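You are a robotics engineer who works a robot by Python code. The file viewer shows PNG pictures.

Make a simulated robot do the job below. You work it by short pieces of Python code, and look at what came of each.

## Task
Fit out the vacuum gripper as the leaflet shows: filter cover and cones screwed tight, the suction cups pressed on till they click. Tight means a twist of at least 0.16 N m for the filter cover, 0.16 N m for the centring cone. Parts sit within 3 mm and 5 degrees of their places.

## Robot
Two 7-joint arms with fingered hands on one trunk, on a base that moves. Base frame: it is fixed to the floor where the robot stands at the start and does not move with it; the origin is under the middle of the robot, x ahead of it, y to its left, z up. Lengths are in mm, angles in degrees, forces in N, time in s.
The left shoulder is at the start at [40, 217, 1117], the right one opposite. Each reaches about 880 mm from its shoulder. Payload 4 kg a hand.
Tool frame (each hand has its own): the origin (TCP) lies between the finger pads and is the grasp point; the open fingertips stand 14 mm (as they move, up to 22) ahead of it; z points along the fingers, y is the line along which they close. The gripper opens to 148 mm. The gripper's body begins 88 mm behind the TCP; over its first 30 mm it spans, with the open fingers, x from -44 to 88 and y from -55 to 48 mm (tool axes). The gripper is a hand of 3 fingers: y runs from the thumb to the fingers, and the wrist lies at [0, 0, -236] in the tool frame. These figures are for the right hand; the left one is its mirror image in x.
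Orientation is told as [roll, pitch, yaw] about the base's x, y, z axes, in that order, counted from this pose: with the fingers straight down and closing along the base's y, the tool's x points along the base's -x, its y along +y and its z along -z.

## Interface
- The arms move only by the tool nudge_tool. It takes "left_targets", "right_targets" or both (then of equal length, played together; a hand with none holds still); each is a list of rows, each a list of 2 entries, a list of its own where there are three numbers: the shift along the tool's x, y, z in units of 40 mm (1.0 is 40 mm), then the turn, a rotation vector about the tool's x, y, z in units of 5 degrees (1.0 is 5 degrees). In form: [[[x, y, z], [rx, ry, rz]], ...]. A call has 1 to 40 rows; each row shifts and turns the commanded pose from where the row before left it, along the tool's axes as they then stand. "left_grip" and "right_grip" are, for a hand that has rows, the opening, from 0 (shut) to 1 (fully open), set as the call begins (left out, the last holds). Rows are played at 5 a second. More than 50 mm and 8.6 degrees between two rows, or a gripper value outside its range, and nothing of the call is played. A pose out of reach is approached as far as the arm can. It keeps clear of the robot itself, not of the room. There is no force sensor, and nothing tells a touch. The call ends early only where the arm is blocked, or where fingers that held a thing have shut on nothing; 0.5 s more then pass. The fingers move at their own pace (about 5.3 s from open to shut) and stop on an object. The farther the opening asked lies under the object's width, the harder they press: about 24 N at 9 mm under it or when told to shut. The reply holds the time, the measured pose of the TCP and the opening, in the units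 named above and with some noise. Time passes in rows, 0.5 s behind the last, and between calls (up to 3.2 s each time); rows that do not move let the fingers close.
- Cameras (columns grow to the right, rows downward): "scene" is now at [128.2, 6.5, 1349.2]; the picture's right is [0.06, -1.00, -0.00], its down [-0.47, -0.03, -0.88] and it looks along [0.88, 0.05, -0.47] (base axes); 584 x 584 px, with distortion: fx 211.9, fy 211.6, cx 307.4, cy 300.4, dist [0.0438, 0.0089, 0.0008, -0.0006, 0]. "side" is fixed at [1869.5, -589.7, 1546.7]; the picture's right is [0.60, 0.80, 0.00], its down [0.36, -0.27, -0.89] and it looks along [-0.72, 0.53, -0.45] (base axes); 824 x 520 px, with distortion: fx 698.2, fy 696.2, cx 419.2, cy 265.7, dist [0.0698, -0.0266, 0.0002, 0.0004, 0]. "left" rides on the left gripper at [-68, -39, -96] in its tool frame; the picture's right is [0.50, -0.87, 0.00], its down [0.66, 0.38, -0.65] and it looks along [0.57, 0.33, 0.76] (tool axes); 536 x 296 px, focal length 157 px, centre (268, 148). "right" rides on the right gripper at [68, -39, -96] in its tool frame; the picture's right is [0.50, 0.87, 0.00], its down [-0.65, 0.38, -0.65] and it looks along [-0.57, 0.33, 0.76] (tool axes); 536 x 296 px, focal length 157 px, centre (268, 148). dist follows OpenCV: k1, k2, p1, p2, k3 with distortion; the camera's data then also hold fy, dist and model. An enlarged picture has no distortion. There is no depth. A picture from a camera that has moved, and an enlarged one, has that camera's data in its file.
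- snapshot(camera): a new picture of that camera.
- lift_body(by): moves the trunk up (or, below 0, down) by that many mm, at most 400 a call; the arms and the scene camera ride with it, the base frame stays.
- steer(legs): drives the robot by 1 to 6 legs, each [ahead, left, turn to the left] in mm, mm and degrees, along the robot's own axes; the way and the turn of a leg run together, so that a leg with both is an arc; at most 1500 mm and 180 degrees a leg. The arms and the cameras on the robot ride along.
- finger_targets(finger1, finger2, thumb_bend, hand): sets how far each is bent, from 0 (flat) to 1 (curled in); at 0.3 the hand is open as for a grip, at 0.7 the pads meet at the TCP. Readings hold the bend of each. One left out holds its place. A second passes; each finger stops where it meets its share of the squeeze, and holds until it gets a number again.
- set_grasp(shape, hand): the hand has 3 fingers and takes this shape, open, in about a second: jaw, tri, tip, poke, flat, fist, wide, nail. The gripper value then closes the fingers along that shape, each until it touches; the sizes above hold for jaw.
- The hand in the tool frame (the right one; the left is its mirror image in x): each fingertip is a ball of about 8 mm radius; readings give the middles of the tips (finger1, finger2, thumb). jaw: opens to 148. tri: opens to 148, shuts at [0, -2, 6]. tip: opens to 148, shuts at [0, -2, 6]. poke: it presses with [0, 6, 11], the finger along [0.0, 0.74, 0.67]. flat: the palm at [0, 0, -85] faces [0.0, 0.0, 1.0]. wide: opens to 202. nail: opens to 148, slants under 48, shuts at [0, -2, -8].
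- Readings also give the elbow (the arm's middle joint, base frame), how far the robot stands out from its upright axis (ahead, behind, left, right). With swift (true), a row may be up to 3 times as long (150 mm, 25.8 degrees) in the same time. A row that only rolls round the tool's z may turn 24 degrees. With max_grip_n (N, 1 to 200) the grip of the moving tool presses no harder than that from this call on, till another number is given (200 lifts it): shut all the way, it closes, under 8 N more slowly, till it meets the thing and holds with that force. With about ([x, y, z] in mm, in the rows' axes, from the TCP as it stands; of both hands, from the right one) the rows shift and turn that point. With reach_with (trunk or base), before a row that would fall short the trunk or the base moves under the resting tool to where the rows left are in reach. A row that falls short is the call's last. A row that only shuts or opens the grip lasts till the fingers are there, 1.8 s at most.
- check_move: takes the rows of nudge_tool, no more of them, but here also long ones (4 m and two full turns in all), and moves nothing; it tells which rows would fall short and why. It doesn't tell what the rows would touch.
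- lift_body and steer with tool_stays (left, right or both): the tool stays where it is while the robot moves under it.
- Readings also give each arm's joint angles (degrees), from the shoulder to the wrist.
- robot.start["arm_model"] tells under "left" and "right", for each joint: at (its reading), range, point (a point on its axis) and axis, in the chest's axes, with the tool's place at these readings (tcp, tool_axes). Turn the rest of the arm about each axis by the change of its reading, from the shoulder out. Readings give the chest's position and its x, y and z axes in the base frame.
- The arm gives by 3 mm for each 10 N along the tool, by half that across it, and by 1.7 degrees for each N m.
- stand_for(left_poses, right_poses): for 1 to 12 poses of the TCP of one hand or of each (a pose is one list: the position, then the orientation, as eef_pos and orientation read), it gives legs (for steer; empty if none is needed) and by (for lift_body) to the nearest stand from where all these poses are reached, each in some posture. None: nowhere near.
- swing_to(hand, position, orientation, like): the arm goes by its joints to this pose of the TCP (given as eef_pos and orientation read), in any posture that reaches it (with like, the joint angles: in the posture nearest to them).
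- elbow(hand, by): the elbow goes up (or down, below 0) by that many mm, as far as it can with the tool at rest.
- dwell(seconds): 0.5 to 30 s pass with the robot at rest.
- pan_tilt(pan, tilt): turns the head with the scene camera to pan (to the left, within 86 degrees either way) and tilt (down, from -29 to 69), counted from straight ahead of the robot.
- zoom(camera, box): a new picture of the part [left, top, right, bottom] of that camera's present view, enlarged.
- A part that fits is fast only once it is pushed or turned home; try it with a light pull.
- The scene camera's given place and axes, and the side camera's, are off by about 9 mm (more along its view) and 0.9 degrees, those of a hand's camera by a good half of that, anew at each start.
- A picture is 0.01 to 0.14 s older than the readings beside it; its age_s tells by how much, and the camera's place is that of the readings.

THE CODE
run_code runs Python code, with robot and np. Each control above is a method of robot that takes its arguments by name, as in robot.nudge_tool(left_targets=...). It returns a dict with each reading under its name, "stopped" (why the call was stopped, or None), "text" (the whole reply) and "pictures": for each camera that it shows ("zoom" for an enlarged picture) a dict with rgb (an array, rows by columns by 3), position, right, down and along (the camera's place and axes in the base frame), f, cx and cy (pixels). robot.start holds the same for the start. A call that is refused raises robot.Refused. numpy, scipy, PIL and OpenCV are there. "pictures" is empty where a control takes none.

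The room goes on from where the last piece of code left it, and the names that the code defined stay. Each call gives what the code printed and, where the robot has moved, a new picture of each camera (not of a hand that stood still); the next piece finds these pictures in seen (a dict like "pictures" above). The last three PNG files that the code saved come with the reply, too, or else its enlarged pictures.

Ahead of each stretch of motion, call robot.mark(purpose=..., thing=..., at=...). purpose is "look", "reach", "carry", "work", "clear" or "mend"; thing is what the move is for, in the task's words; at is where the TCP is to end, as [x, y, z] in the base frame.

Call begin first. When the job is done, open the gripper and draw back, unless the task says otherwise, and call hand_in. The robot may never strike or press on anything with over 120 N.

Request:
begin()

```text
The code runs in /workdir/runs/start0.
time: 0.0
left_eef_pos: [420.7, 168.3, 1105.0]
left_orientation: [0.0, 0.0, 0.0]
left_gripper_width: 147.7
left_shape: jaw
left_bend: [0.3, 0.3, 0.3]
left_fingertips: [[-70.5, 40.8, 5.3], [70.8, 40.9, 5.5], [-0.3, -82.3, 5.8]]
left_joint angles: [119.7, 37.5, -88.0, 106.0, -107.1, 127.8, -63.5]
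left_elbow: [307.0, 416.9, 1270.9]
right_eef_pos: [430.0, -137.9, 1127.5]
right_orientation: [0.0, 0.0, 0.0]
right_gripper_width: 148.2
right_shape: jaw
right_bend: [0.3, 0.3, 0.3]
right_fingertips: [[71.1, 40.4, 5.8], [-71.0, 41.3, 6.0], [0.1, -81.8, 6.2]]
right_joint angles: [116.9, 31.5, -81.1, 99.8, -114.3, 137.0, 112.6]
right_elbow: [330.5, -379.8, 1268.8]
trunk travel left (down, up): [-287.0, 218.0]
robot x, y, heading: [3.0, 1.1, 0.3]
stands out: [515.0, 276.0, 479.0, 450.0]
chest position: [4.3, 1.1, 1115.7]
chest axes: [[1.0, 0.0, -0.0044], [0.0, 1.0, -0.0002], [0.0044, 0.0002, 1.0]]
head pan, tilt: [3.6, 28.1]
at 0 s; pictures: scene, right, left, side
```

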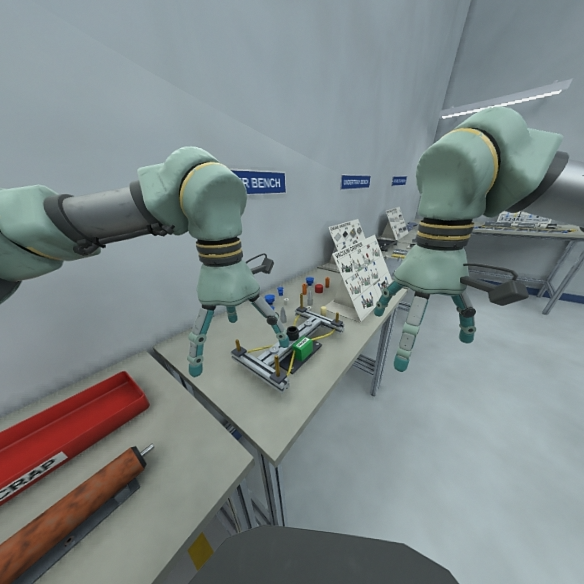

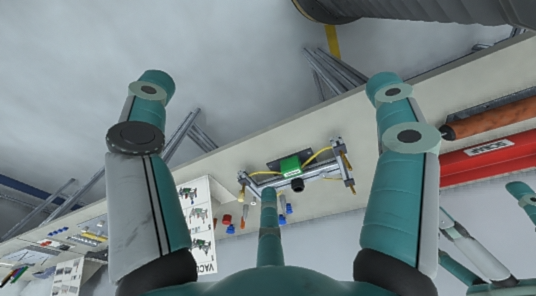

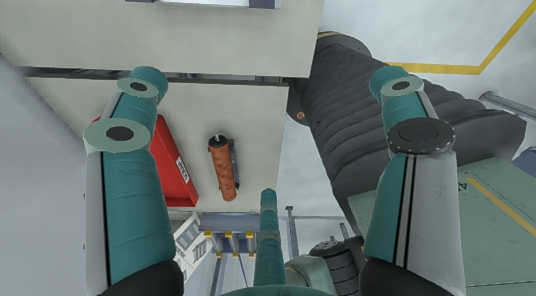

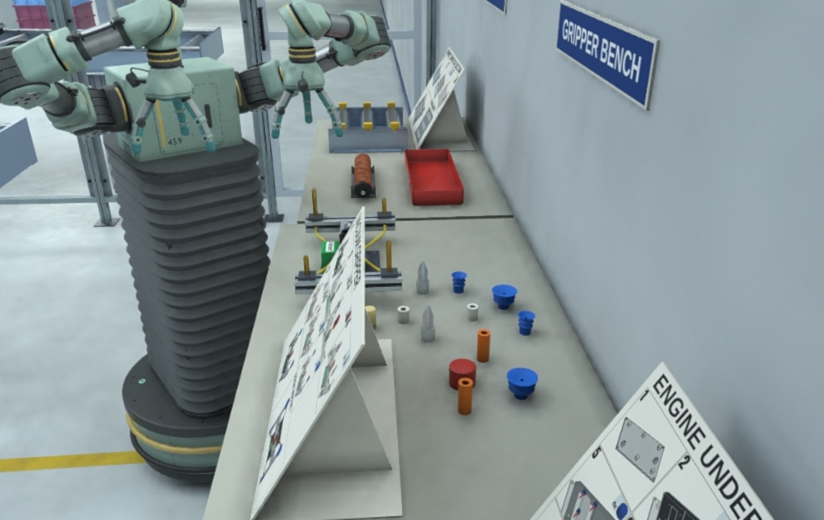

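```python
print(robot.start.keys())
print(robot.start['arm_model'])
for k,v in robot.start['pictures'].items():
    print(k,{a:b for a,b in v.items() if a!='rgb'})
z=robot.zoom(camera='scene',box=[315,215,415,325])
z2=robot.zoom(camera='scene',box=[225,270,355,400])
z3=robot.zoom(camera='side',box=[280,170,560,430])
for q in (z,z2,z3):
    print({a:(b if a!='rgb' else b.shape) for a,b in q['pictures']['zoom'].items()})
```

```text
dict_keys(['stopped', 'text', 'time', 'left_eef_pos', 'left_orientation', 'left_gripper_width', 'left_shape', 'left_bend', 'left_fingertips', 'left_joint angles', 'left_elbow', 'right_eef_pos', 'right_orientation', 'right_gripper_width', 'right_shape', 'right_bend', 'right_fingertips', 'right_joint angles', 'right_elbow', 'trunk travel left (down, up)', 'robot x, y, heading', 'stands out', 'chest position', 'chest axes', 'head pan, tilt', 'pictures', 'arm_model'])
{'left': {'at': [119.69, 37.5, -87.98, 106.05, -107.06, 127.77, -63.49], 'range': [[-66.0, 170.0], [-23.0, 147.0], [-147.0, 147.0], [2.0, 144.0], [-164.0, 164.0], [-164.0, 164.0], [-172.0, 172.0]], 'point': [[35.1, 146.2, 1.0], [35.1, 216.4, 1.0], [110.4, 283.1, 44.4], [301.5, 414.9, 155.7], [352.3, 343.2, 188.7], [408.9, 167.5, 228.7], [409.3, 167.5, 173.7]], 'axis': [[0.0, -1.0, -0.0002], [-0.499, -0.0001, 0.8666], [-0.6875, -0.6087, -0.396], [0.5173, -0.0278, -0.8554], [-0.2998, 0.9303, -0.2115], [0.3822, 0.7752, 0.503], [-0.0076, 0.0001, 1.0]], 'slides': [False, False, False, False, False, False, False], 'tcp': [410.7, 167.4, -7.0], 'tool_axes': [[-1.0, -0.0007, -0.0076], [-0.0007, 1.0, -0.0001], [0.0076, -0.0001, -1.0]]}, 'right': {'at': [116.85, 31.46, -81.12, 99.79, -114.33, 137.05, 112.59], 'range': [[-66.0, 170.0], [-23.0, 147.0], [-147.0, 147.0], [2.0, 144.0], [-164.0, 164.0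], [-164.0, 164.0], [-172.0, 172.0]], 'point': [[35.1, -146.6, 1.0], [35.1, -216.7, 0.9], [118.3, -273.9, 43.5], [324.1, -382.1, 154.0], [371.2, -311.5, 194.2], [419.1, -137.9, 251.1], [419.6, -137.9, 196.1]], 'axis': [[0.0, -1.0, -0.0002], [0.4556, 0.0001, -0.8902], [0.7593, -0.522, 0.3885], [-0.5219, -0.1319, 0.8428], [0.254, 0.9192, 0.3011], [-0.3293, 0.7996, -0.5021], [0.0074, 0.0006, -1.0]], 'slides': [False, False, False, False, False, False, False], 'tcp': [420.9, -137.7, 15.4], 'tool_axes': [[-1.0, -0.0004, -0.0074], [-0.0004, 1.0, 0.0006], [0.0074, 0.0006, -1.0]]}}
scene {'position': array([ 128.2,    6.5, 1349.2]), 'right': array([ 6.220e-02, -9.981e-01, -1.000e-04]), 'down': array([-0.4737, -0.0294, -0.8802]), 'along': array([ 0.8785,  0.0548, -0.4746]), 'f': 211.9, 'cx': 307.4, 'cy': 300.4, 'fy': 211.6, 'dist': array([ 0.0438,  0.0089,  0.0008, -0.0006,  0.    ]), 'model': 'radial', 'age_s': 0.023}
right {'position': array([ 362.1, -175.3, 1223.4]), 'right': array([-0.4991,  0.8666,  0.0014]), 'down': array([0.6563, 0.3769, 0.6536]), 'along': array([ 0.5659,  0.3272, -0.7568]), 'f': 156.8, 'cx': 268.0, 'cy': 148.0, 'age_s': 0.054}
left {'position': array([ 487.8,  129.2, 1201.5]), 'right': array([-4.983e-01, -8.670e-01,  8.000e-04]), 'down': array([-0.6549,  0.3771,  0.6548]), 'along': array([-0.5681,  0.3259, -0.7557]), 'f': 156.8, 'cx': 268.0, 'cy': 148.0, 'age_s': 0.032}
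side {'position': array([1869.5, -589.7, 1546.7]), 'right': array([0.5975, 0.8019, 0.    ]), 'down': array([ 0.3582, -0.2669, -0.8947]), 'along': array([-0.7174,  0.5346, -0.4467]), 'f': 698.2, 'cx': 419.2, 'cy': 265.7, 'fy': 696.2, 'dist': array([ 0.0698, -0.0266,  0.0002,  0.0004,  0.    ]), 'model': 'radial', 'age_s': 0.07}
{'position': array([ 128.2,    6.5, 1349.2]), 'right': array([ 6.220e-02, -9.981e-01, -1.000e-04]), 'down': array([-0.4737, -0.0294, -0.8802]), 'along': array([ 0.8785,  0.0548, -0.4746]), 'f': 1128.9, 'cx': -11.7, 'cy': 452.8, 'age_s': 0.023, 'rgb': (584, 584, 3)}
{'position': array([ 128.2,    6.5, 1349.2]), 'right': array([ 6.220e-02, -9.981e-01, -1.000e-04]), 'down': array([-0.4737, -0.0294, -0.8802]), 'along': array([ 0.8785,  0.0548, -0.4746]), 'f': 957.7, 'cx': 369.3, 'cy': 137.7, 'age_s': 0.023, 'rgb': (584, 584, 3)}
{'position': array([1869.5, -589.7, 1546.7]), 'right': array([0.5975, 0.8019, 0.    ]), 'down': array([ 0.3582, -0.2669, -0.8947]), 'along': array([-0.7174,  0.5346, -0.4467]), 'f': 1389.6, 'cx': 410.4, 'cy': 190.6, 'age_s': 0.07, 'rgb': (517, 824, 3)}
at 0 s; pictures: 002_zoom.png, 003_zoom.png, 004_zoom.png
```

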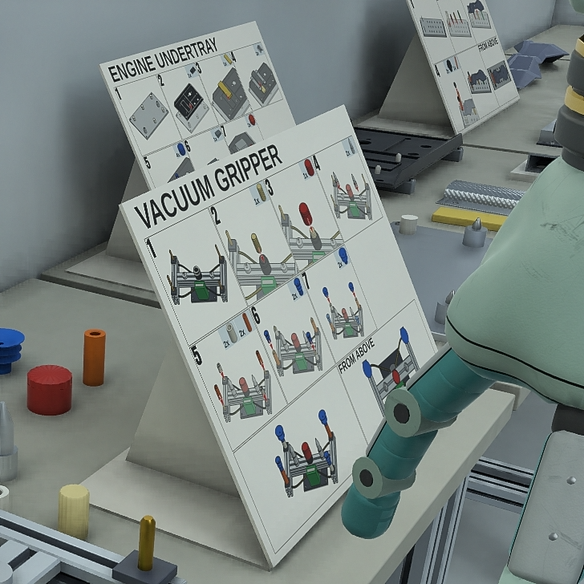

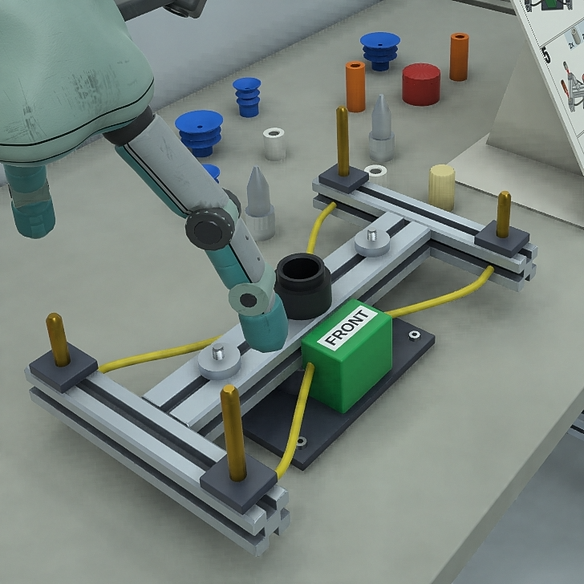

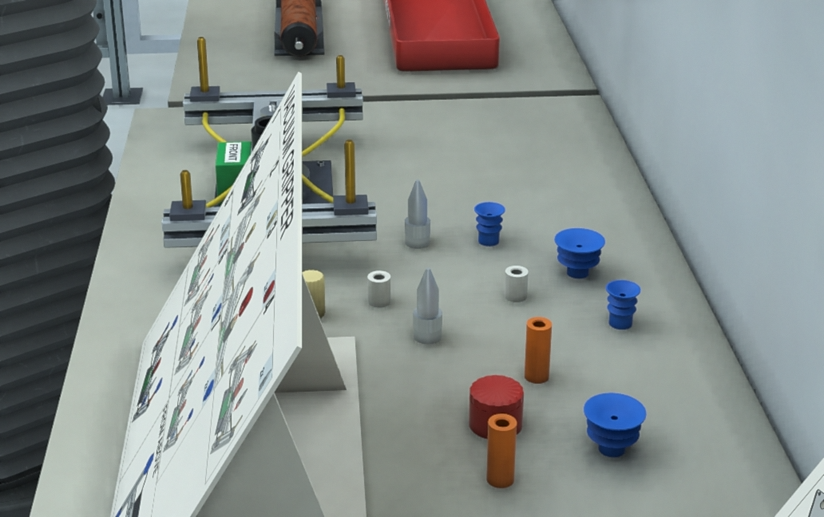

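```python
import cv2
from PIL import Image
from scipy.spatial.transform import Rotation as Rot
def save(a,n): Image.fromarray(np.ascontiguousarray(a)).save(n)
def ray(p,uv):
    if 'dist' in p and p.get('dist') is not None:
        K=np.array([[p['f'],0,p['cx']],[0,p.get('fy',p['f']),p['cy']],[0,0,1]])
        x,y=cv2.undistortPoints(np.array([[uv]],float),K,np.array(p['dist'],float))[0,0]
    else:
        x=(uv[0]-p['cx'])/p['f']; y=(uv[1]-p['cy'])/p.get('fy',p['f'])
    d=np.array(p['along'])+x*np.array(p['right'])+y*np.array(p['down'])
    return np.array(p['position'],float),d/np.linalg.norm(d)
def onz(p,uv,z):
    o,d=ray(p,uv); return o+d*(z-o[2])/d[2]
def tri(*obs):
    A=np.zeros((3,3));b=np.zeros(3);rs=[]
    for p,uv in obs:
        o,d=ray(p,uv);M=np.eye(3)-np.outer(d,d);A+=M;b+=M@o;rs.append((o,M))
    X=np.linalg.solve(A,b)
    return X.round(1),[round(float(np.linalg.norm(M@(X-o))),1) for o,M in rs]
def proj(p,X):
    v=np.array(X,float)-p['position']
    x=v@p['right']/(v@p['along']);y=v@p['down']/(v@p['along'])
    if 'dist' in p:
        k1,k2,p1,p2,k3=p['dist'];r2=x*x+y*y;s=1+k1*r2+k2*r2*r2
        x,y=x*s+2*p1*x*y+p2*(r2+2*x*x),y*s+p1*(r2+2*y*y)+2*p2*x*y
    return np.array([p['cx']+p['f']*x,p['cy']+p.get('fy',p['f'])*y]).T
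def Z(cam,box): return robot.zoom(camera=cam,box=[float(b) for b in box])['pictures']['zoom']
A0=z2['pictures']['zoom'];S0=z3['pictures']['zoom']
pairs={'pinFL':((229,387),(201,39)),'pinBL':((53,315),(340,57)),'pinBR':((342,108),(349,142)),'pinFR':((504,193),(185,172)),
'cone1':((257,167),(417,181)),'cone2':((382,95),(428,270)),'or1':((355,65),(539,323)),'or2':((460,36),(502,421)),'red':((421,71),(496,390)),
'bigA':((199,122),(580,239)),'bigB':((380,39),(615,408)),'smB':((247,83),(623,288)),'whB':((273,133),(516,270)),'whA':((375,172),(379,276))}
for k,(a,b) in pairs.items(): print(k,tri((A0,a),(S0,b)))
L=Z('scene',[325,230,415,325])
print(L['f'])
save(cv2.resize(L['rgb'],None,fx=2,fy=2,interpolation=cv2.INTER_CUBIC),'l.png')
```

```text
pinFL (array([517.1, 112. , 986.7]), [6.0, 6.0])
pinBL (array([604.8, 245.1, 959.8]), [6.4, 6.4])
pinBR (array([859.2,  81.9, 988. ]), [8.2, 8.2])
pinFR (array([769.5, -50.6, 961.5]), [8.5, 8.5])
cone1 (array([864.1, 159.7, 924.8]), [8.8, 8.8])
cone2 (array([1015.8,   56.5,  926.4]), [9.7, 9.7])
or1 (array([1124.6,   92.6,  911.4]), [10.1, 10.1])
or2 (array([1214.3,  -26.4,  913.3]), [11.5, 11.5])
red (array([1156.1,   18.4,  891.4]), [10.4, 10.4])
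bigA (array([1011.4,  247.8,  892.5]), [9.8, 9.8])
bigB (array([1239.1,   70.9,  897.3]), [11.2, 11.2])
smB (array([1105.9,  213.3,  894.3]), [9.5, 9.5])
whB (array([1007.2,  169.4,  883.4]), [9.5, 9.5])
whA (array([934.8,  59.5, 882. ]), [10.1, 10.1])
1305.7
at 0 s; pictures: l.png
```

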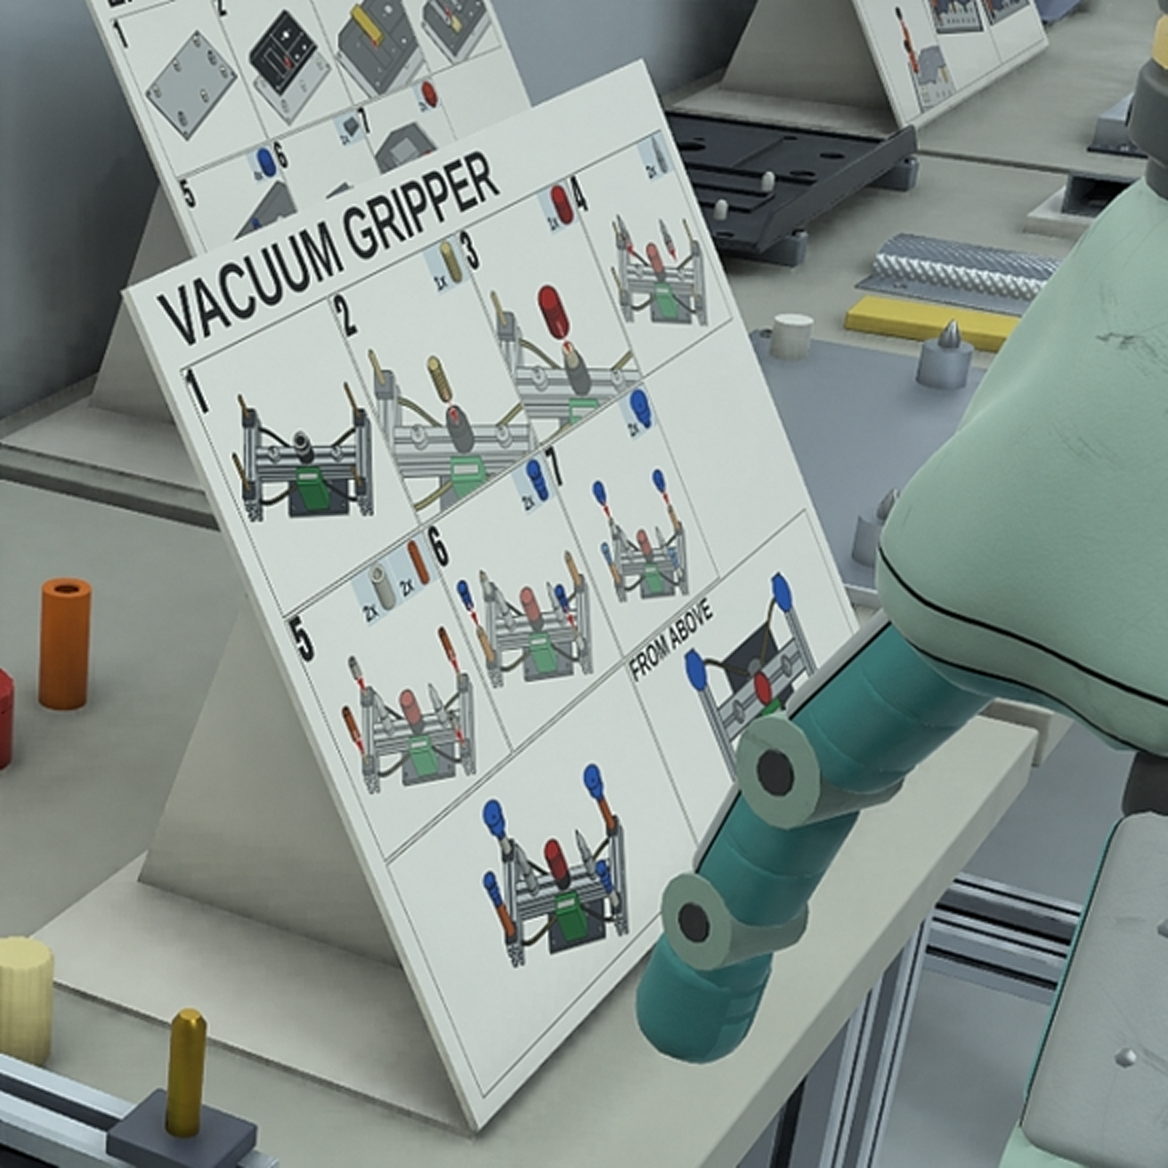

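```python
B1=Z('scene',[180,260,480,560])
B2=Z('right',[100,0,420,200])
B3=Z('side',[0,0,420,265])
```

```text
at 0 s; pictures: 006_zoom.png, 007_zoom.png, 008_zoom.png
```

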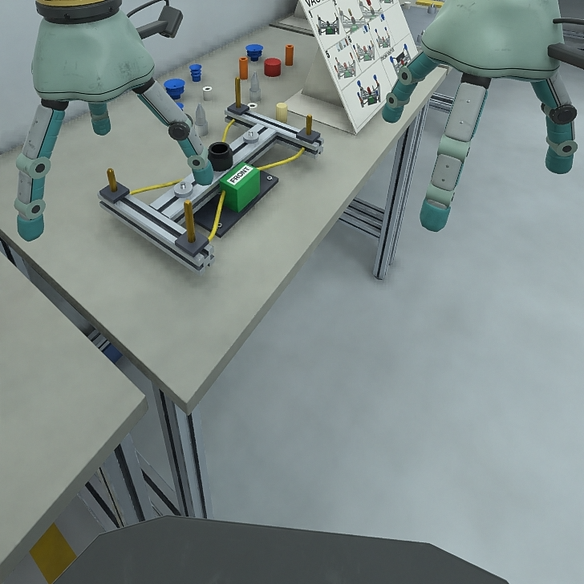

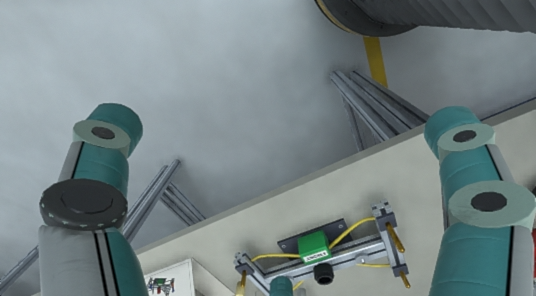

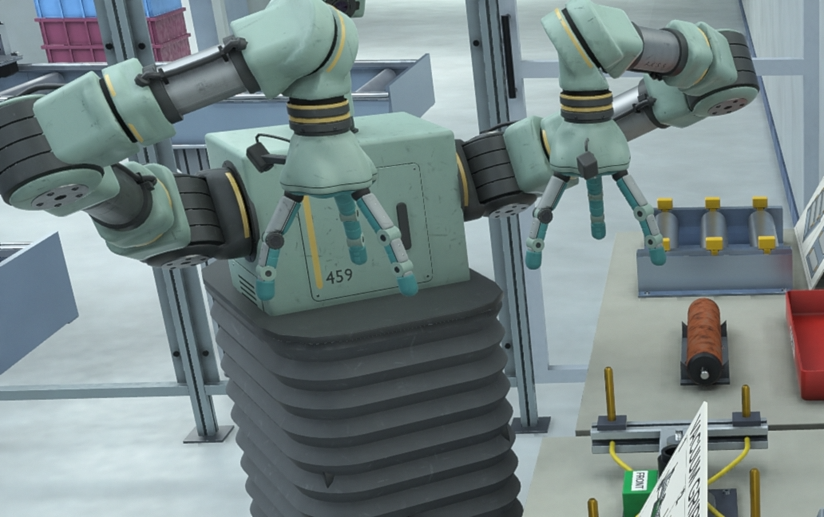

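```python
zb=860
for n,uv in dict(cornerFL=(187,402),e2=(300,254),e3=(400,123),cornerFR=(443,67),backL=(0,228)).items(): print(n,onz(B1,uv,zb).round())
a=onz(B1,(187,402),zb);b=onz(B1,(400,123),zb);ang=np.degrees(np.arctan2(*(b-a)[1::-1]));print(ang)
th=np.radians(-32.8);U=np.array([np.cos(th),np.sin(th),0]);V=np.array([-np.sin(th),np.cos(th),0])
def uv_(X): return np.array([X@U,X@V,X[2]]).round()
print('edge',uv_(a),uv_(b))
print('legR foot',uv_(onz(B1,(383,279),0)), uv_(onz(B2,(178,160),0)),'legL foot',uv_(onz(B2,(334,73),0)))
P0=robot.start['pictures']
# leaflet corners
zl=z['pictures']['zoom']
for n,(p,q) in dict(TL=((120,205),(363,207)),TR=((343,105),(363,367))).items():
    X,e=tri((zl,p),(P0['side'],q));print(n,uv_(X),e)
print('leaf BL',uv_(onz(zl,(271,569),zb)),'leaf BR',uv_(onz(P0['side'],(251,519),zb)), 'base back',uv_(onz(P0['side'],(391,339),zb)),uv_(onz(P0['side'],(401,515),zb)))
# column top
for uv,uv2 in [((168,516),(470,308)),((428,543),(300,340))]:
    print(tri((B1,uv),(B3,uv2)))
for h in ('left','right'):
    R=np.diag([-1,1,-1.]);
    for t in robot.start[h+'_fingertips']:
        X=np.array(robot.start[h+'_eef_pos'])+R@np.array(t);print(h,X,proj(B1,X).round(),proj(B3,X).round())
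r=robot.snapshot(camera='scene');print(r['text'])
```

```text
cornerFL [355.  85. 860.]
e2 [551. -39. 860.]
e3 [ 910. -267.  860.]
cornerFR [1203. -454.  860.]
backL [571. 415. 860.]
-32.42806895008052
edge [253. 264. 860.] [909. 268. 860.]
legR foot [1235.  298.    0.] [1194.  327.    0.] legL foot [265. 327.   0.]
TL [ 825.  492. 1118.] [8.0, 8.0]
TR [1274.  493. 1116.] [7.2, 7.2]
leaf BL [812. 327. 860.] leaf BR [1222.  349.  860.] base back [814. 539. 860.] [1230.  539.  860.]
(array([231.6,  68.4, 996.8]), [5.7, 5.7])
(array([ 223.1, -118. ,  990. ]), [24.0, 24.0])
left [ 491.2  209.1 1099.7] [ 80. 130.] [659. 258.]
left [ 349.9  209.2 1099.5] [  4. 233.] [601. 233.]
left [ 421.    86.  1099.2] [181. 179.] [537. 263.]
right [ 358.9  -97.5 1121.7] [414. 221.] [361. 258.]
right [ 501.   -96.6 1121.5] [374. 117.] [411. 288.]
right [ 429.9 -219.7 1121.3] [536. 166.] [271. 293.]
taken
at 0 s; pictures: none, as the robot has not moved
```

```python
C1=Z('side',[120,60,350,165])
C2=Z('scene',[180,270,300,390])
C3=Z('scene',[365,260,485,380])
```

```text
at 0 s; pictures: 010_zoom.png, 011_zoom.png, 012_zoom.png
```

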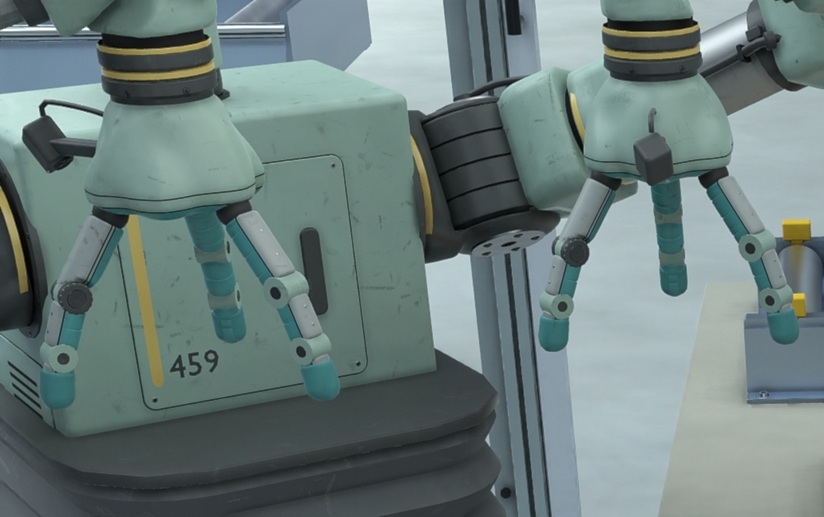

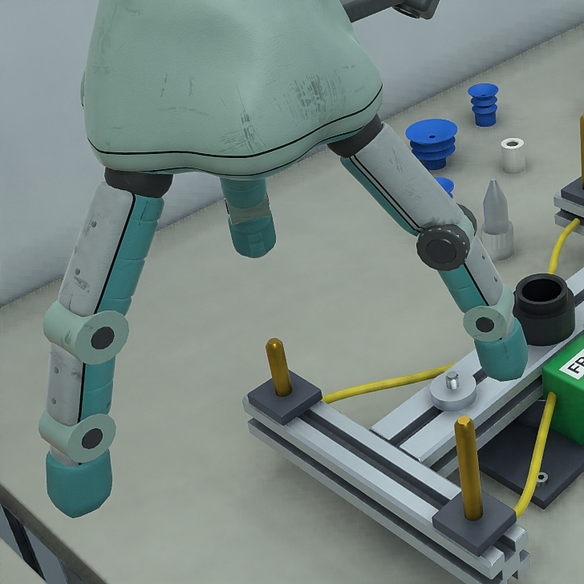

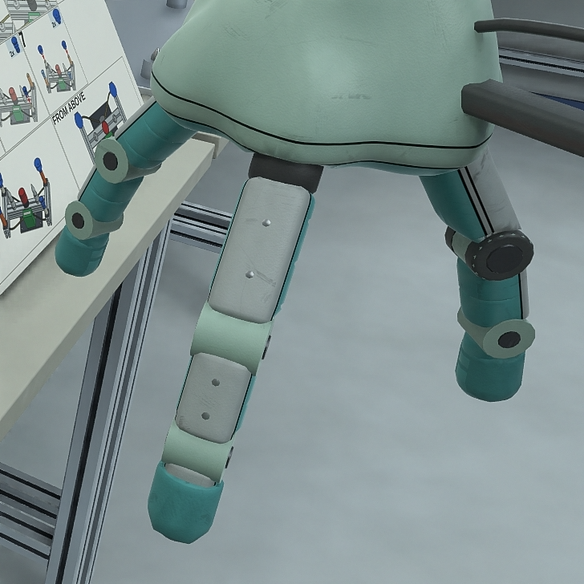

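```python
C4=Z('right',[205,135,365,240])
C5=Z('left',[200,0,420,200])
C6=Z('side',[90,120,330,490])
```

```text
at 0 s; pictures: 013_zoom.png, 014_zoom.png, 015_zoom.png
```

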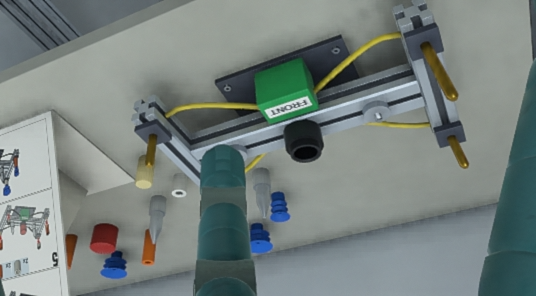

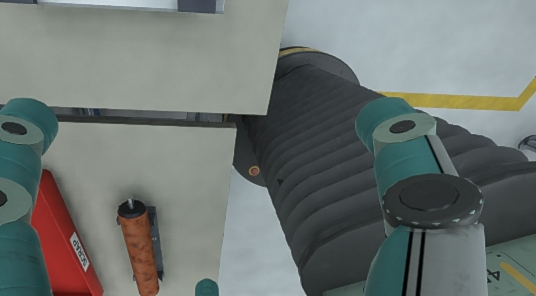

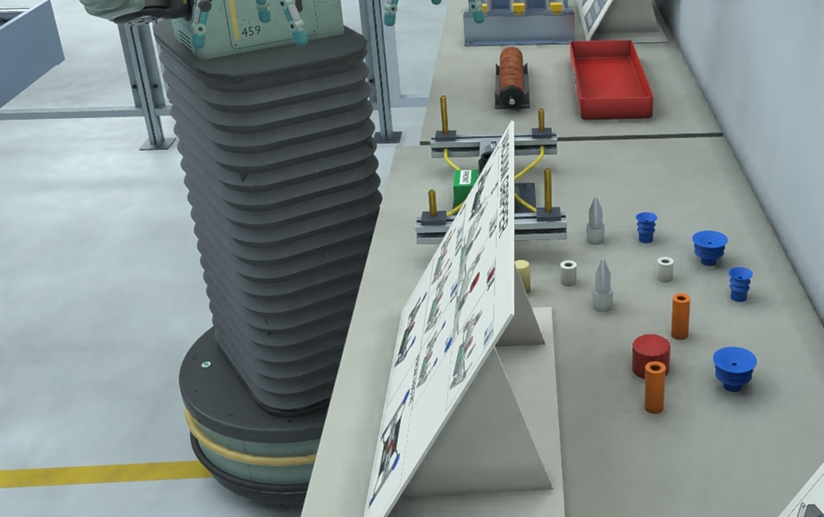

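```python
from scipy.optimize import least_squares
CAL={c:np.zeros(6) for c in ('scene','side','left','right')}
def cor(p,cam,c=None):
    c=CAL[cam] if c is None else c
    M=np.array([p['right'],p['down'],p['along']],float).T
    u_,_,vt=np.linalg.svd(M);M=u_@vt
    M2=M@Rot.from_rotvec(np.radians(c[3:])).as_matrix()
    q=dict(p);q['position']=np.array(p['position'],float)+M@c[:3];q['right'],q['down'],q['along']=M2.T
    return q
R0=np.diag([-1.,1,-1])
def Rtool(o): return Rot.from_euler('xyz',o,degrees=True).as_matrix()@R0
def tips(r,h): return np.array(r[h+'_eef_pos'])+np.array(r[h+'_fingertips'])@Rtool(r[h+'_orientation']).T
OBS=[];KNOWN={}
for h in ('left','right'):
    for i,X in enumerate(tips(robot.start,h)): KNOWN[h[0]+'t%d'%i]=(X,1.2)
def ob(cam,p,d,s=1.5):
    for k,uv in d.items(): OBS.append((cam,p,k,np.array(uv,float),s))
ob('side',C1,dict(lt0=(786,331),lt1=(674,284),lt2=(553,338),rt0=(231,329),rt1=(323,386),rt2=(59,394)))
ob('scene',C2,dict(lt0=(254,240),lt1=(78,492),lt2=(503,359)))
ob('scene',C3,dict(rt0=(183,514),rt1=(78,257),rt2=(489,376)))
ob('scene',A0,{k:v[0] for k,v in pairs.items()});ob('side',S0,{k:v[1] for k,v in pairs.items()})
ob('right',C4,dict(pinFL=(453,97),pinBL=(465,165),pinFR=(150,163),cone1=(264,218),cone2=(154,243),whA=(179,193),red=(103,245),bigB=(114,274),or1=(148,262),smA=(280,217),filt=(143,184),hous=(307,152),studL=(378,118)))
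ob('side',S0,dict(smA=(490,208),filt=(312,276)))
ob('scene',A0,dict(filt=(442,172),hous=(301,269),studL=(218,349)))
ob('scene',zl,dict(lTL=(120,205),lTR=(343,105),lBL=(271,569)));ob('side',P0['side'],dict(lTL=(363,207),lTR=(363,367)));ob('right',C4,dict(lBL=(51,112)))
ob('scene',B1,dict(bFL=(187,402)));ob('left',C5,dict(bFL=(267,114)));ob('side',S0,dict(bFL=(135,109)))
def BA(OBS,KNOWN,verbose=True):
    cams=list(CAL);names=sorted({o[2] for o in OBS})
    X0={}
    for n in names:
        if n in KNOWN: X0[n]=KNOWN[n][0]
        else: X0[n]=tri(*[(cor(p,c),uv) for c,p,k,uv,s in OBS if k==n])[0]
    x0=np.r_[np.concatenate([CAL[c] for c in cams]),np.concatenate([X0[n] for n in names])]
    pri={'scene':[5,5,8,.55,.55,.55],'side':[5,5,8,.55,.55,.55],'left':[3,3,4,.3,.3,.3],'right':[3,3,4,.3,.3,.3]}
    def f(x):
        C={c:x[6*i:6*i+6] for i,c in enumerate(cams)};P={n:x[24+3*i:27+3*i] for i,n in enumerate(names)}
        cache={};res=[]
        for c,p,k,uv,s in OBS:
            if id(p) not in cache: cache[id(p)]=cor(p,c,C[c])
            res.append((proj(cache[id(p)],P[k])-uv)/s)
        for c in cams: res.append(C[c]/pri[c])
        for n in names:
            if n in KNOWN: res.append((P[n]-KNOWN[n][0])/KNOWN[n][1])
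        return np.concatenate(res)
    s=least_squares(f,x0,loss='soft_l1',f_scale=2)
    for i,c in enumerate(cams): CAL[c]=s.x[6*i:6*i+6].copy()
    P={n:s.x[24+3*i:27+3*i].copy() for i,n in enumerate(names)}
    if verbose:
        for c in cams: print(c,CAL[c].round(2))
        for i,o in enumerate(OBS):
            e=s.fun[2*i:2*i+2]*o[4]
            if np.linalg.norm(e)>1.5*o[4]: print('res',o[0],o[2],e.round(1))
    return P
PT=BA(OBS,KNOWN)
d=PT['pinFR']-PT['pinFL']+PT['pinBR']-PT['pinBL'];th=np.arctan2(d[1],d[0]);print(np.degrees(th))
a=onz(cor(B1,'scene'),(187,402),PT['bFL'][2]);b=onz(cor(B1,'scene'),(443,67),PT['bFL'][2]);th=np.arctan2(*(b-a)[1::-1]);print(np.degrees(th))
U=np.array([np.cos(th),np.sin(th),0]);V=np.array([-np.sin(th),np.cos(th),0])
for n in PT: print(n,PT[n].round(1),uv_(PT[n]))
```

```text
scene [-10.81   0.38  -3.65  -0.11  -1.01   0.26]
side [ 2.24  0.36  6.44  0.04 -0.04  0.06]
left [-0.77 -0.14  0.25  0.   -0.05 -0.02]
right [-1.28  2.74  0.4  -0.26  0.06  0.08]
res right red [0.2 2.5]
res scene lTR [3.3 1.2]
res side lTR [ 3.8 -1.3]
-32.48765609010457
-31.88893691368366
bFL [354.  106.  850.2] [245. 277. 850.]
bigA [999.2 268.6 889. ] [707. 756. 889.]
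bigB [1228.    93.6  891.6] [993. 728. 892.]
cone1 [853.  178.1 922.6] [630. 602. 923.]
cone2 [1004.3   76.4  922.5] [812. 595. 923.]
filt [906.4  13.8 891.9] [762. 491. 892.]
hous [673.1 112.5 944.7] [512. 451. 945.]
lBL [ 864.8 -140.2  852.8] [808. 338. 853.]
lTL [ 944.8  -14.8 1114.5] [ 810.  487. 1115.]
lTR [1327.7 -254.6 1108.8] [1262.  485. 1109.]
lt0 [ 493.4  208.7 1099.5] [ 309.  438. 1099.]
lt1 [ 348.9  209.2 1099.1] [ 186.  362. 1099.]
lt2 [ 420.7   84.7 1099.5] [ 312.  294. 1100.]
or1 [1112.9  113.8  906.5] [885. 685. 906.]
or2 [1203.7   -4.4  907.4] [1024.  632.  907.]
pinBL [594.  261.1 959.1] [366. 535. 959.]
pinBR [847.6  99.6 985.4] [667. 532. 985.]
pinFL [507.6 126.6 986.3] [364. 376. 986.]
pinFR [760.1 -34.2 958.2] [663. 373. 958.]
red [1144.6   39.8  885. ] [951. 638. 885.]
rt0 [ 358.1  -96.3 1121.4] [ 355.  107. 1121.]
rt1 [ 501.4  -96.3 1121.5] [ 477.  183. 1121.]
rt2 [ 429.6 -220.3 1121.8] [ 481.   40. 1122.]
smA [895.4 239.7 889.7] [634. 677. 890.]
smB [1093.8  235.1  890. ] [805. 777. 890.]
studL [606.  159.4 926.5] [430. 455. 927.]
whA [924.8  78.1 878.5] [744. 555. 878.]
whB [995.6 189.7 879.7] [745. 687. 880.]
at 0 s; pictures: none, as the robot has not moved
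```

```python
for zc in (975,985,995):
    print(zc,[onz(cor(B1,'scene'),uv,zc)[:2].round().tolist() for uv in [(50,583),(98,534),(168,516),(428,543),(508,583)]])
    print('  ',[onz(cor(C1,'side'),uv,zc)[:2].round().tolist() for uv in [(440,350),(483,374),(497,395),(480,425),(440,442),(150,485),(70,478),(25,455),(0,410)]])
# silhouette of column
for uv in [(366,45),(375,140),(379,178),(382,197)]:
    o,d=ray(cor(C6,'side'),uv)
    t=(100-o@U)/(d@U);print(uv_(o+t*d))
for uv in [(157,30),(174,120),(183,175)]:
    o,d=ray(cor(C6,'side'),uv)
    t=(-100-o@U)/(d@U);print(uv_(o+t*d))
print(robot.stand_for(left_poses=[list(PT[n])+[0,0,0] for n in ('bigB','smB','or2','pinFL','pinFR','pinBL')])['text'])
print(robot.stand_for(right_poses=[list(PT[n])+[0,0,0] for n in ('bigB','smB','or2','pinFL','pinFR','pinBL')])['text'])
```

```text
975 [[197.0, 146.0], [219.0, 126.0], [230.0, 83.0], [230.0, -82.0], [216.0, -124.0]]
   [[-8.0, 185.0], [73.0, 184.0], [129.0, 169.0], [189.0, 128.0], [208.0, 88.0], [176.0, -108.0], [129.0, -147.0], [60.0, -157.0], [-57.0, -140.0]]
985 [[195.0, 143.0], [216.0, 123.0], [228.0, 82.0], [227.0, -79.0], [214.0, -120.0]]
   [[25.0, 171.0], [104.0, 170.0], [160.0, 156.0], [218.0, 115.0], [237.0, 76.0], [206.0, -117.0], [160.0, -155.0], [92.0, -164.0], [-23.0, -148.0]]
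995 [[193.0, 139.0], [214.0, 120.0], [225.0, 80.0], [224.0, -77.0], [211.0, -117.0]]
   [[58.0, 158.0], [136.0, 157.0], [190.0, 143.0], [248.0, 103.0], [266.0, 64.0], [236.0, -125.0], [190.0, -162.0], [124.0, -172.0], [11.0, -156.0]]
[100. 220. 995.]
[100. 218. 804.]
[100. 217. 722.]
[100. 219. 680.]
[-100. -222.  977.]
[-100. -225.  782.]
[-100. -230.  655.]
legs: [[675.0, -300.0, 0.0], [0.0, 0.0, -30.0]]
by: -200.0
legs: [[525.0, -225.0, 0.0], [0.0, 0.0, 90.0]]
by: -200.0
at 0 s; pictures: scene, side
```

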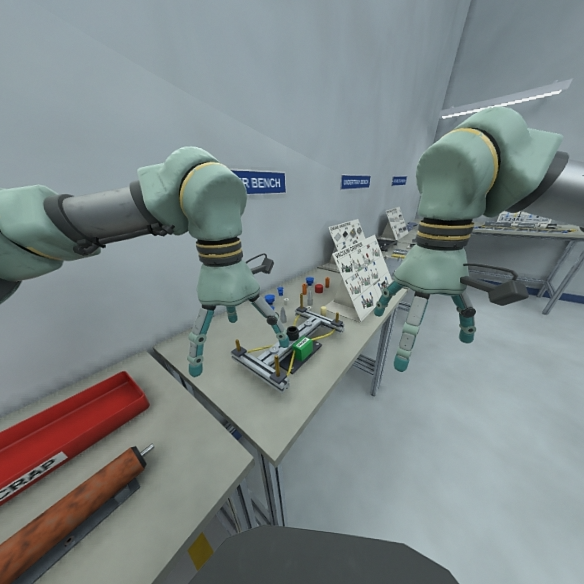

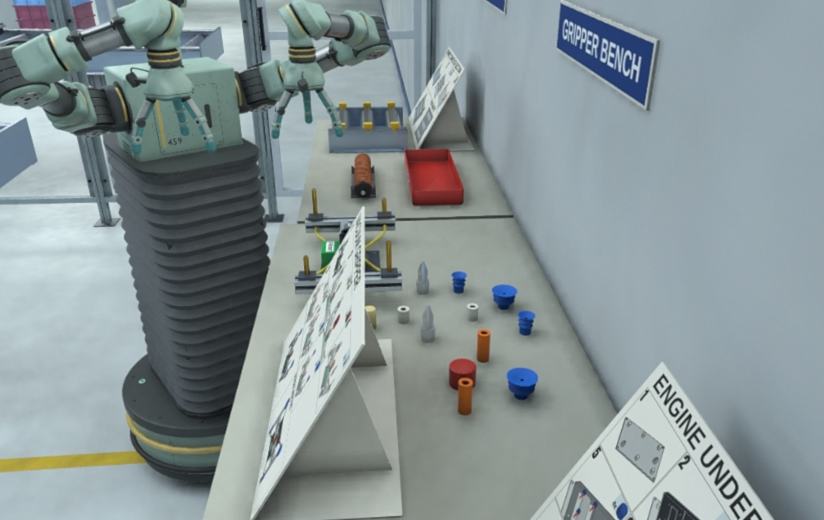

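```python
AM=robot.start['arm_model']
def fk(h,q):
    m=AM[h];R=np.eye(3);t=np.zeros(3);pts=[]
    for i in range(7):
        p=np.array(m['point'][i]);a=np.array(m['axis'][i]);a/=np.linalg.norm(a)
        pts.append(R@p+t)
        Ri=Rot.from_rotvec(a*np.radians(q[i]-m['at'][i])).as_matrix()
        t=R@(p-Ri@p)+t;R=R@Ri
    return np.array(pts),R@np.array(m['tcp'])+t,R@np.array(m['tool_axes']).T
def W(u,v,z): return u*U+v*V+np.array([0,0,z])
def Rz(a): return Rot.from_euler('z',a,degrees=True).as_matrix()
def leafdist(X):
    u,v,z=X@U,X@V,X[2]
    du=max(808-u,0,u-1262)
    a=np.array([338,853.]);b=np.array([486,1115.]);p=np.array([v,z]);t=np.clip((p-a)@(b-a)/((b-a)@(b-a)),0,1)
    return np.hypot(du,np.linalg.norm(p-a-t*(b-a)))
def ik(h,X,C,psi,q0=None,w=0.02):
    Rc=Rz(psi);x=Rc.T@(X-C);qh=np.array(AM[h]['at']);rg=np.array(AM[h]['range'])
    def f(q):
        p,t,R=fk(h,np.r_[q,qh[6]]);return np.r_[t-x,300*(R[:,2]-[0,0,-1]),w*(q-qh[:6])]
    s=least_squares(f,qh[:6] if q0 is None else q0,bounds=(rg[:6,0]+3,rg[:6,1]-3))
    p,t,R=fk(h,np.r_[s.x,0]);P=p@Rc.T+C
    cl=min(leafdist(P[i]+(P[j]-P[i])*k) for i,j in((1,3),(3,5)) for k in np.linspace(0,1,12))
    Rw=Rc@R@R0;yaw0=np.degrees(np.arctan2(Rw[1,0],Rw[0,0]))
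    return s.x,np.linalg.norm(s.fun[:6]),cl,P[3],yaw0
TG={n:PT[n]+[0,0,-8] for n in ('filt','red','cone1','cone2','or1','or2','whA','smA','smB','bigA','bigB')}
TG.update({n:PT[n]+[0,0,40] for n in ('hous','pinFL','pinFR','pinBL','pinBR')})
for h,psi,uc,vc,zc in [('right',118,720,30,1300),('right',118,690,30,1240),('left',0,900,30,1300)]:
    print(h,psi,uc,vc,zc)
    for n,X in TG.items():
        q,e,cl,el,y0=ik(h,X,W(uc,vc,zc),psi);print('  ',n,q.round(),round(e,1),round(cl),uv_(el),round(y0))
print(robot.check_move(right_targets=[[[0,0,2],[0,0,0]]]))
```

```text
right 118 720 30 1300
   filt [  78.   93. -125.  134. -145.   68.] 0.0 34 [ 981.  553. 1283.] -119
   red [ 114.  126. -130.   98. -133.   87.] 0.0 56 [1099.  419. 1202.] 163
   cone1 [  75.   77. -102.  108. -124.   78.] 0.0 153 [ 884.  590. 1268.] -140
   cone2 [  99.  107. -128.  118. -129.   79.] 0.0 108 [1048.  502. 1268.] -159
   or1 [ 111.  110. -133.   94. -122.   80.] 0.0 115 [1054.  491. 1244.] 173
   or2 [ 113.  133. -120.   94. -136.   95.] 0.0 53 [1119.  376. 1194.] 146
   whA [  77.   90. -121.  121. -133.   63.] 0.0 78 [ 963.  562. 1280.] -130
   smA [  69.   74.  -98.   89. -116.   73.] 0.0 149 [ 865.  592. 1250.] -155
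   smB [  70.   84. -107.   67.  -93.   65.] 0.0 163 [ 927.  577. 1269.] 169
   bigA [  67.   77.  -97.   71. -105.   71.] 0.0 151 [ 884.  588. 1253.] -178
   bigB [ 124.  117. -133.   71. -126.   88.] 0.0 78 [1062.  470. 1201.] 143
   hous [  79.   56.  -93.  123. -132.  101.] 0.0 162 [ 748.  596. 1258.] -115
   pinFL [  84.   30.  -89.  102. -130.  109.] 0.0 225 [ 593.  537. 1268.] -115
   pinFR [  59.   68.  -75.  141. -136.  111.] 63.3 128 [ 836.  591. 1224.] -116
   pinBL [  81.   39.  -88.   81. -128.  104.] 0.0 196 [ 643.  564. 1258.] -142
   pinBR [  93.   87. -102.  132. -127.  100.] 0.0 175 [ 941.  573. 1297.] -138
right 118 690 30 1240
   filt [  94.  108. -125.  141. -141.   86.] 0.5 23 [1024.  497. 1218.] -140
   red [ 110.  129. -116.  101. -135.   99.] 0.0 25 [1086.  398. 1156.] 153
   cone1 [  87.   85. -104.  115. -124.   88.] 0.0 118 [ 897.  578. 1230.] -147
   cone2 [ 104.  117. -116.  122. -133.   99.] 0.0 67 [1053.  461. 1194.] -175
   or1 [ 109.  117. -117.   97. -129.   97.] 0.0 62 [1049.  464. 1183.] 161
   or2 [ 109.  135. -107.   95. -137.  106.] 0.0 30 [1100.  364. 1154.] 136
   whA [  94.  103. -123.  127. -132.   80.] 0.0 64 [ 997.  521. 1221.] -146
   smA [  80.   81. -102.   96. -117.   81.] 0.0 111 [ 877.  585. 1221.] -159
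   smB [  89.   92. -115.   72. -104.   78.] 0.0 116 [ 939.  559. 1228.] 165
   bigA [  81.   84. -104.   78. -108.   79.] 0.0 113 [ 895.  579. 1223.] 179
   bigB [ 114.  118. -118.   73. -129.   98.] 0.0 47 [1049.  458. 1166.] 136
   hous [  87.   61.  -91.  130. -127.  107.] 0.0 131 [ 748.  601. 1230.] -117
   pinFL [  90.   34.  -87.  109. -126.  114.] 0.0 206 [ 582.  550. 1245.] -115
   pinFR [  59.   74.  -58.  141. -125.  122.] 86.9 90 [ 841.  591. 1191.] -128
   pinBL [  88.   44.  -88.   90. -127.  110.] 0.0 173 [ 642.  579. 1233.] -142
   pinBR [ 102.   93.  -97.  134. -125.  116.] 0.0 125 [ 945.  556. 1239.] -149
left 0 900 30 1300
   filt [  98.  115. -140.  133. -145.   75.] 0.0 46 [ 524.  450. 1259.] 83
   red [  76.   76. -110.   99. -118.   68.] 0.0 143 [ 722.  585. 1264.] 83
   cone1 [ 106.  130. -121.  106. -132.   91.] 0.0 215 [ 486.  374. 1226.] 136
   cone2 [  97.  103. -127.  117. -128.   77.] 0.0 113 [ 578.  510. 1275.] 93
   or1 [  83.   84. -115.   94. -112.   69.] 0.0 171 [ 676.  571. 1281.] 98
   or2 [  77.   68. -104.   96. -120.   77.] 0.0 145 [ 776.  594. 1257.] 82
   whA [ 103.  116. -139.  119. -136.   73.] 0.0 95 [ 526.  450. 1246.] 98
   smA [ 114.  119. -131.   86. -125.   83.] 0.0 241 [ 525.  440. 1219.] 141
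   smB [  74.   82. -111.   66.  -92.   65.] 0.0 184 [ 687.  574. 1269.] 129
   bigA [  89.   93. -131.   69.  -89.   61.] 0.0 214 [ 626.  545. 1281.] 136
   bigB [  72.   67.  -99.   72. -110.   75.] 0.0 145 [ 783.  593. 1243.] 105
   hous [  22.  129. -124.  120. -136.  -10.] 0.0 311 [ 577.  436. 1492.] 59
   pinFL [  43.  144. -144.   97.  -16.   34.] 0.0 315 [ 512.  313. 1490.] -138
   pinFR [  57.  144. -118.  141. -115.   45.] 52.6 230 [ 484.  304. 1440.] 109
   pinBL [  34.  121. -139.   76. -154.  -47.] 0.0 302 [ 547.  447. 1429.] 22
   pinBR [ 100.  137. -100.  130. -135.  113.] 0.0 208 [ 468.  337. 1252.] 134
{'stopped': None, 'text': 'every row is in reach\nright fingertips at the last pose, as now bent (base frame): [[358.0, -97.0, 1042.0], [500.0, -97.0, 1042.0], [429.0, -220.0, 1042.0]]', 'every row is in reach': '', 'right fingertips at the last pose, as now bent (base frame)': [[358.0, -97.0, 1042.0], [500.0, -97.0, 1042.0], [429.0, -220.0, 1042.0]], 'pictures': {}}
at 0 s; pictures: scene, side
```

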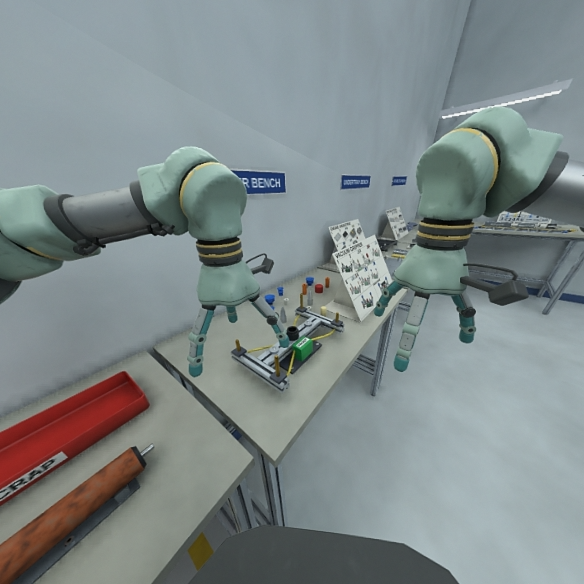

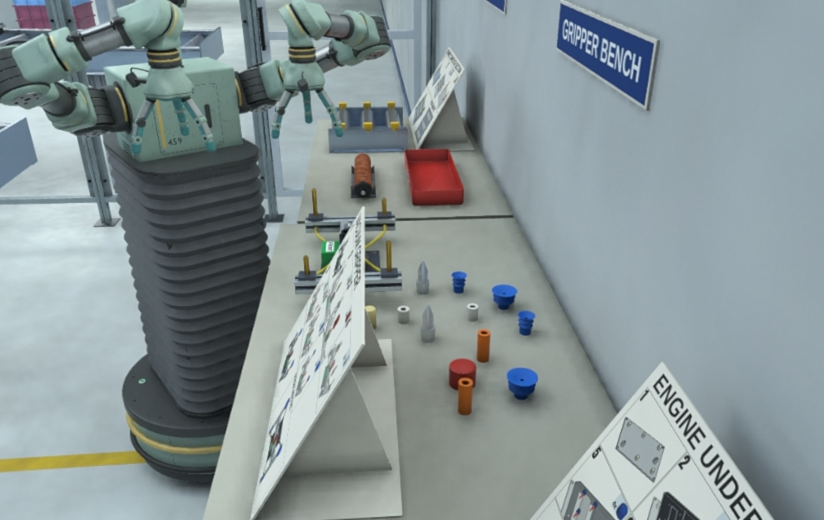

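```python
COL=np.array([[228,82],[216,123],[195,143],[160,158],[100,170],[0,170]]);COL=np.r_[COL,COL*[1,-1]]
def sup(psi): return (COL@Rz(psi)[:2,:2].T@V[:2]).max()
def ik2(h,X,C,psi,want=120,q0=None):
    Rc=Rz(psi);x=Rc.T@(X-C);qh=np.array(AM[h]['at']);rg=np.array(AM[h]['range'])
    def cl(p):
        P=p@Rc.T+C
        return np.array([leafdist(P[i]+(P[j]-P[i])*k) for i,j,ks in((1,3,(.5,.7,.85)),(3,5,(0,.2,.4,.6))) for k in ks])
    def f(q):
        p,t,R=fk(h,np.r_[q,qh[6]]);return np.r_[t-x,300*(R[:,2]-[0,0,-1]),0.02*(q-qh[:6]),0.1*np.maximum(0,want-cl(p))]
    s=least_squares(f,qh[:6] if q0 is None else q0,bounds=(rg[:6,0]+4,rg[:6,1]-4),max_nfev=60)
    p,t,R=fk(h,np.r_[s.x,0]);P=p@Rc.T+C
    return s.x,np.linalg.norm(s.fun[:6]),cl(p).min(),P[3]
for psi,uc,zc in [(108,800,1325),(114,820,1325),(122,850,1325),(135,910,1325)]:
    vc=277-30-sup(psi);C=W(uc,vc,zc);print(psi,uc,round(vc),zc,'sh',uv_(C+Rz(psi)@[35,-217,0]))
    for n in ('filt','red','or2','whA','smB','bigB','hous','pinFR','pinBL'):
        q,e,cl,el=ik2('right',TG[n],C,psi);print('  ',n,q.round(),round(e,1),round(cl),uv_(el))
```

```text
108 800 12 1325 sh [ 913.  201. 1325.]
   filt [  94.   58. -143.  119. -131.   55.] 0.2 91 [ 943.  565. 1319.]
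   red [  73.   86. -115.   93. -110.   56.] 0.0 123 [1112.  507. 1299.]
   or2 [  89.   97. -127.   94. -110.   61.] 0.0 119 [1166.  465. 1308.]
   whA [  94.   55. -143.  104. -115.   48.] 0.1 106 [ 926.  567. 1318.]
   smB [  61.   54.  -81.   42. -114.   81.] 0.0 120 [ 932.  550. 1218.]
   bigB [  64.   81. -103.   67.  -93.   62.] 0.0 154 [1086.  521. 1282.]
   hous [  77.   32.  -90.   95. -133.  101.] 0.0 150 [ 777.  533. 1255.]
   pinFR [  77.   47.  -95.  134. -139.  103.] 0.0 139 [ 870.  559. 1264.]
   pinBL [  81.   -3.  -89.   12. -124.   99.] 1.2 256 [ 605.  392. 1274.]
114 820 19 1325 sh [ 913.  219. 1325.]
   filt [  94.   63. -143.  122. -135.   57.] 0.2 93 [ 940.  584. 1315.]
   red [  81.   93. -126.   98. -111.   54.] 0.0 131 [1115.  523. 1308.]
   or2 [  93.  106. -130.   99. -115.   63.] 0.0 119 [1178.  469. 1302.]
   whA [  94.   61. -143.  107. -119.   50.] 0.1 110 [ 926.  584. 1316.]
   smB [  59.   64.  -84.   52. -109.   77.] 0.0 136 [ 953.  571. 1233.]
   bigB [  72.   88. -117.   73.  -89.   55.] 0.0 171 [1089.  539. 1301.]
   hous [  77.   37.  -90.   97. -132.  101.] 0.0 154 [ 771.  549. 1257.]
   pinFR [  77.   50.  -96.  136. -139.  103.] 0.0 142 [ 853.  575. 1267.]
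   pinBL [  81.    9.  -88.   29. -126.  100.] 0.0 227 [ 627.  442. 1272.]
122 850 33 1325 sh [ 914.  243. 1325.]
   filt [  93.   69. -143.  126. -140.   59.] 0.2 96 [ 930.  609. 1309.]
   red [ 107.  108. -143.  103. -124.   66.] 0.0 122 [1147.  521. 1274.]
   or2 [  94.  118. -130.  104. -121.   66.] 0.0 119 [1194.  477. 1295.]
   whA [  89.   71. -135.  112. -126.   56.] 0.1 114 [ 937.  608. 1302.]
   smB [  60.   74.  -93.   62. -100.   68.] 0.0 166 [ 966.  600. 1261.]
   bigB [ 106.  103. -143.   80. -104.   62.] 0.0 166 [1121.  543. 1285.]
   hous [  77.   43.  -90.  100. -132.  100.] 0.0 161 [ 762.  570. 1261.]
   pinFR [  77.   54.  -97.  138. -139.  102.] 0.0 149 [ 829.  595. 1270.]
   pinBL [  81.   19.  -87.   39. -126.  100.] 0.0 209 [ 637.  477. 1271.]
135 910 57 1325 sh [ 925.  276. 1325.]
   filt [  91.   77. -143.  129. -145.   61.] 0.1 102 [ 908.  641. 1304.]
   red [ 107.  126. -137.  111. -134.   75.] 0.0 120 [1172.  535. 1248.]
   or2 [  96.  135. -129.  112. -129.   71.] 0.0 119 [1218.  492. 1280.]
   whA [  69.   82. -114.  116. -133.   61.] 0.0 121 [ 940.  640. 1287.]
   smB [  70.   87. -115.   73.  -90.   56.] 0.0 196 [ 967.  639. 1298.]
   bigB [ 114.  127. -131.   90. -129.   82.] 0.0 120 [1164.  534. 1225.]
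   hous [  76.   52.  -90.  101. -130.   97.] 0.0 171 [ 749.  592. 1268.]
   pinFR [  77.   60.  -98.  139. -139.  100.] 0.0 162 [ 795.  615. 1278.]
   pinBL [  80.   30.  -86.   42. -125.  100.] 0.0 198 [ 641.  501. 1272.]
at 0 s; pictures: none, as the robot has not moved
```

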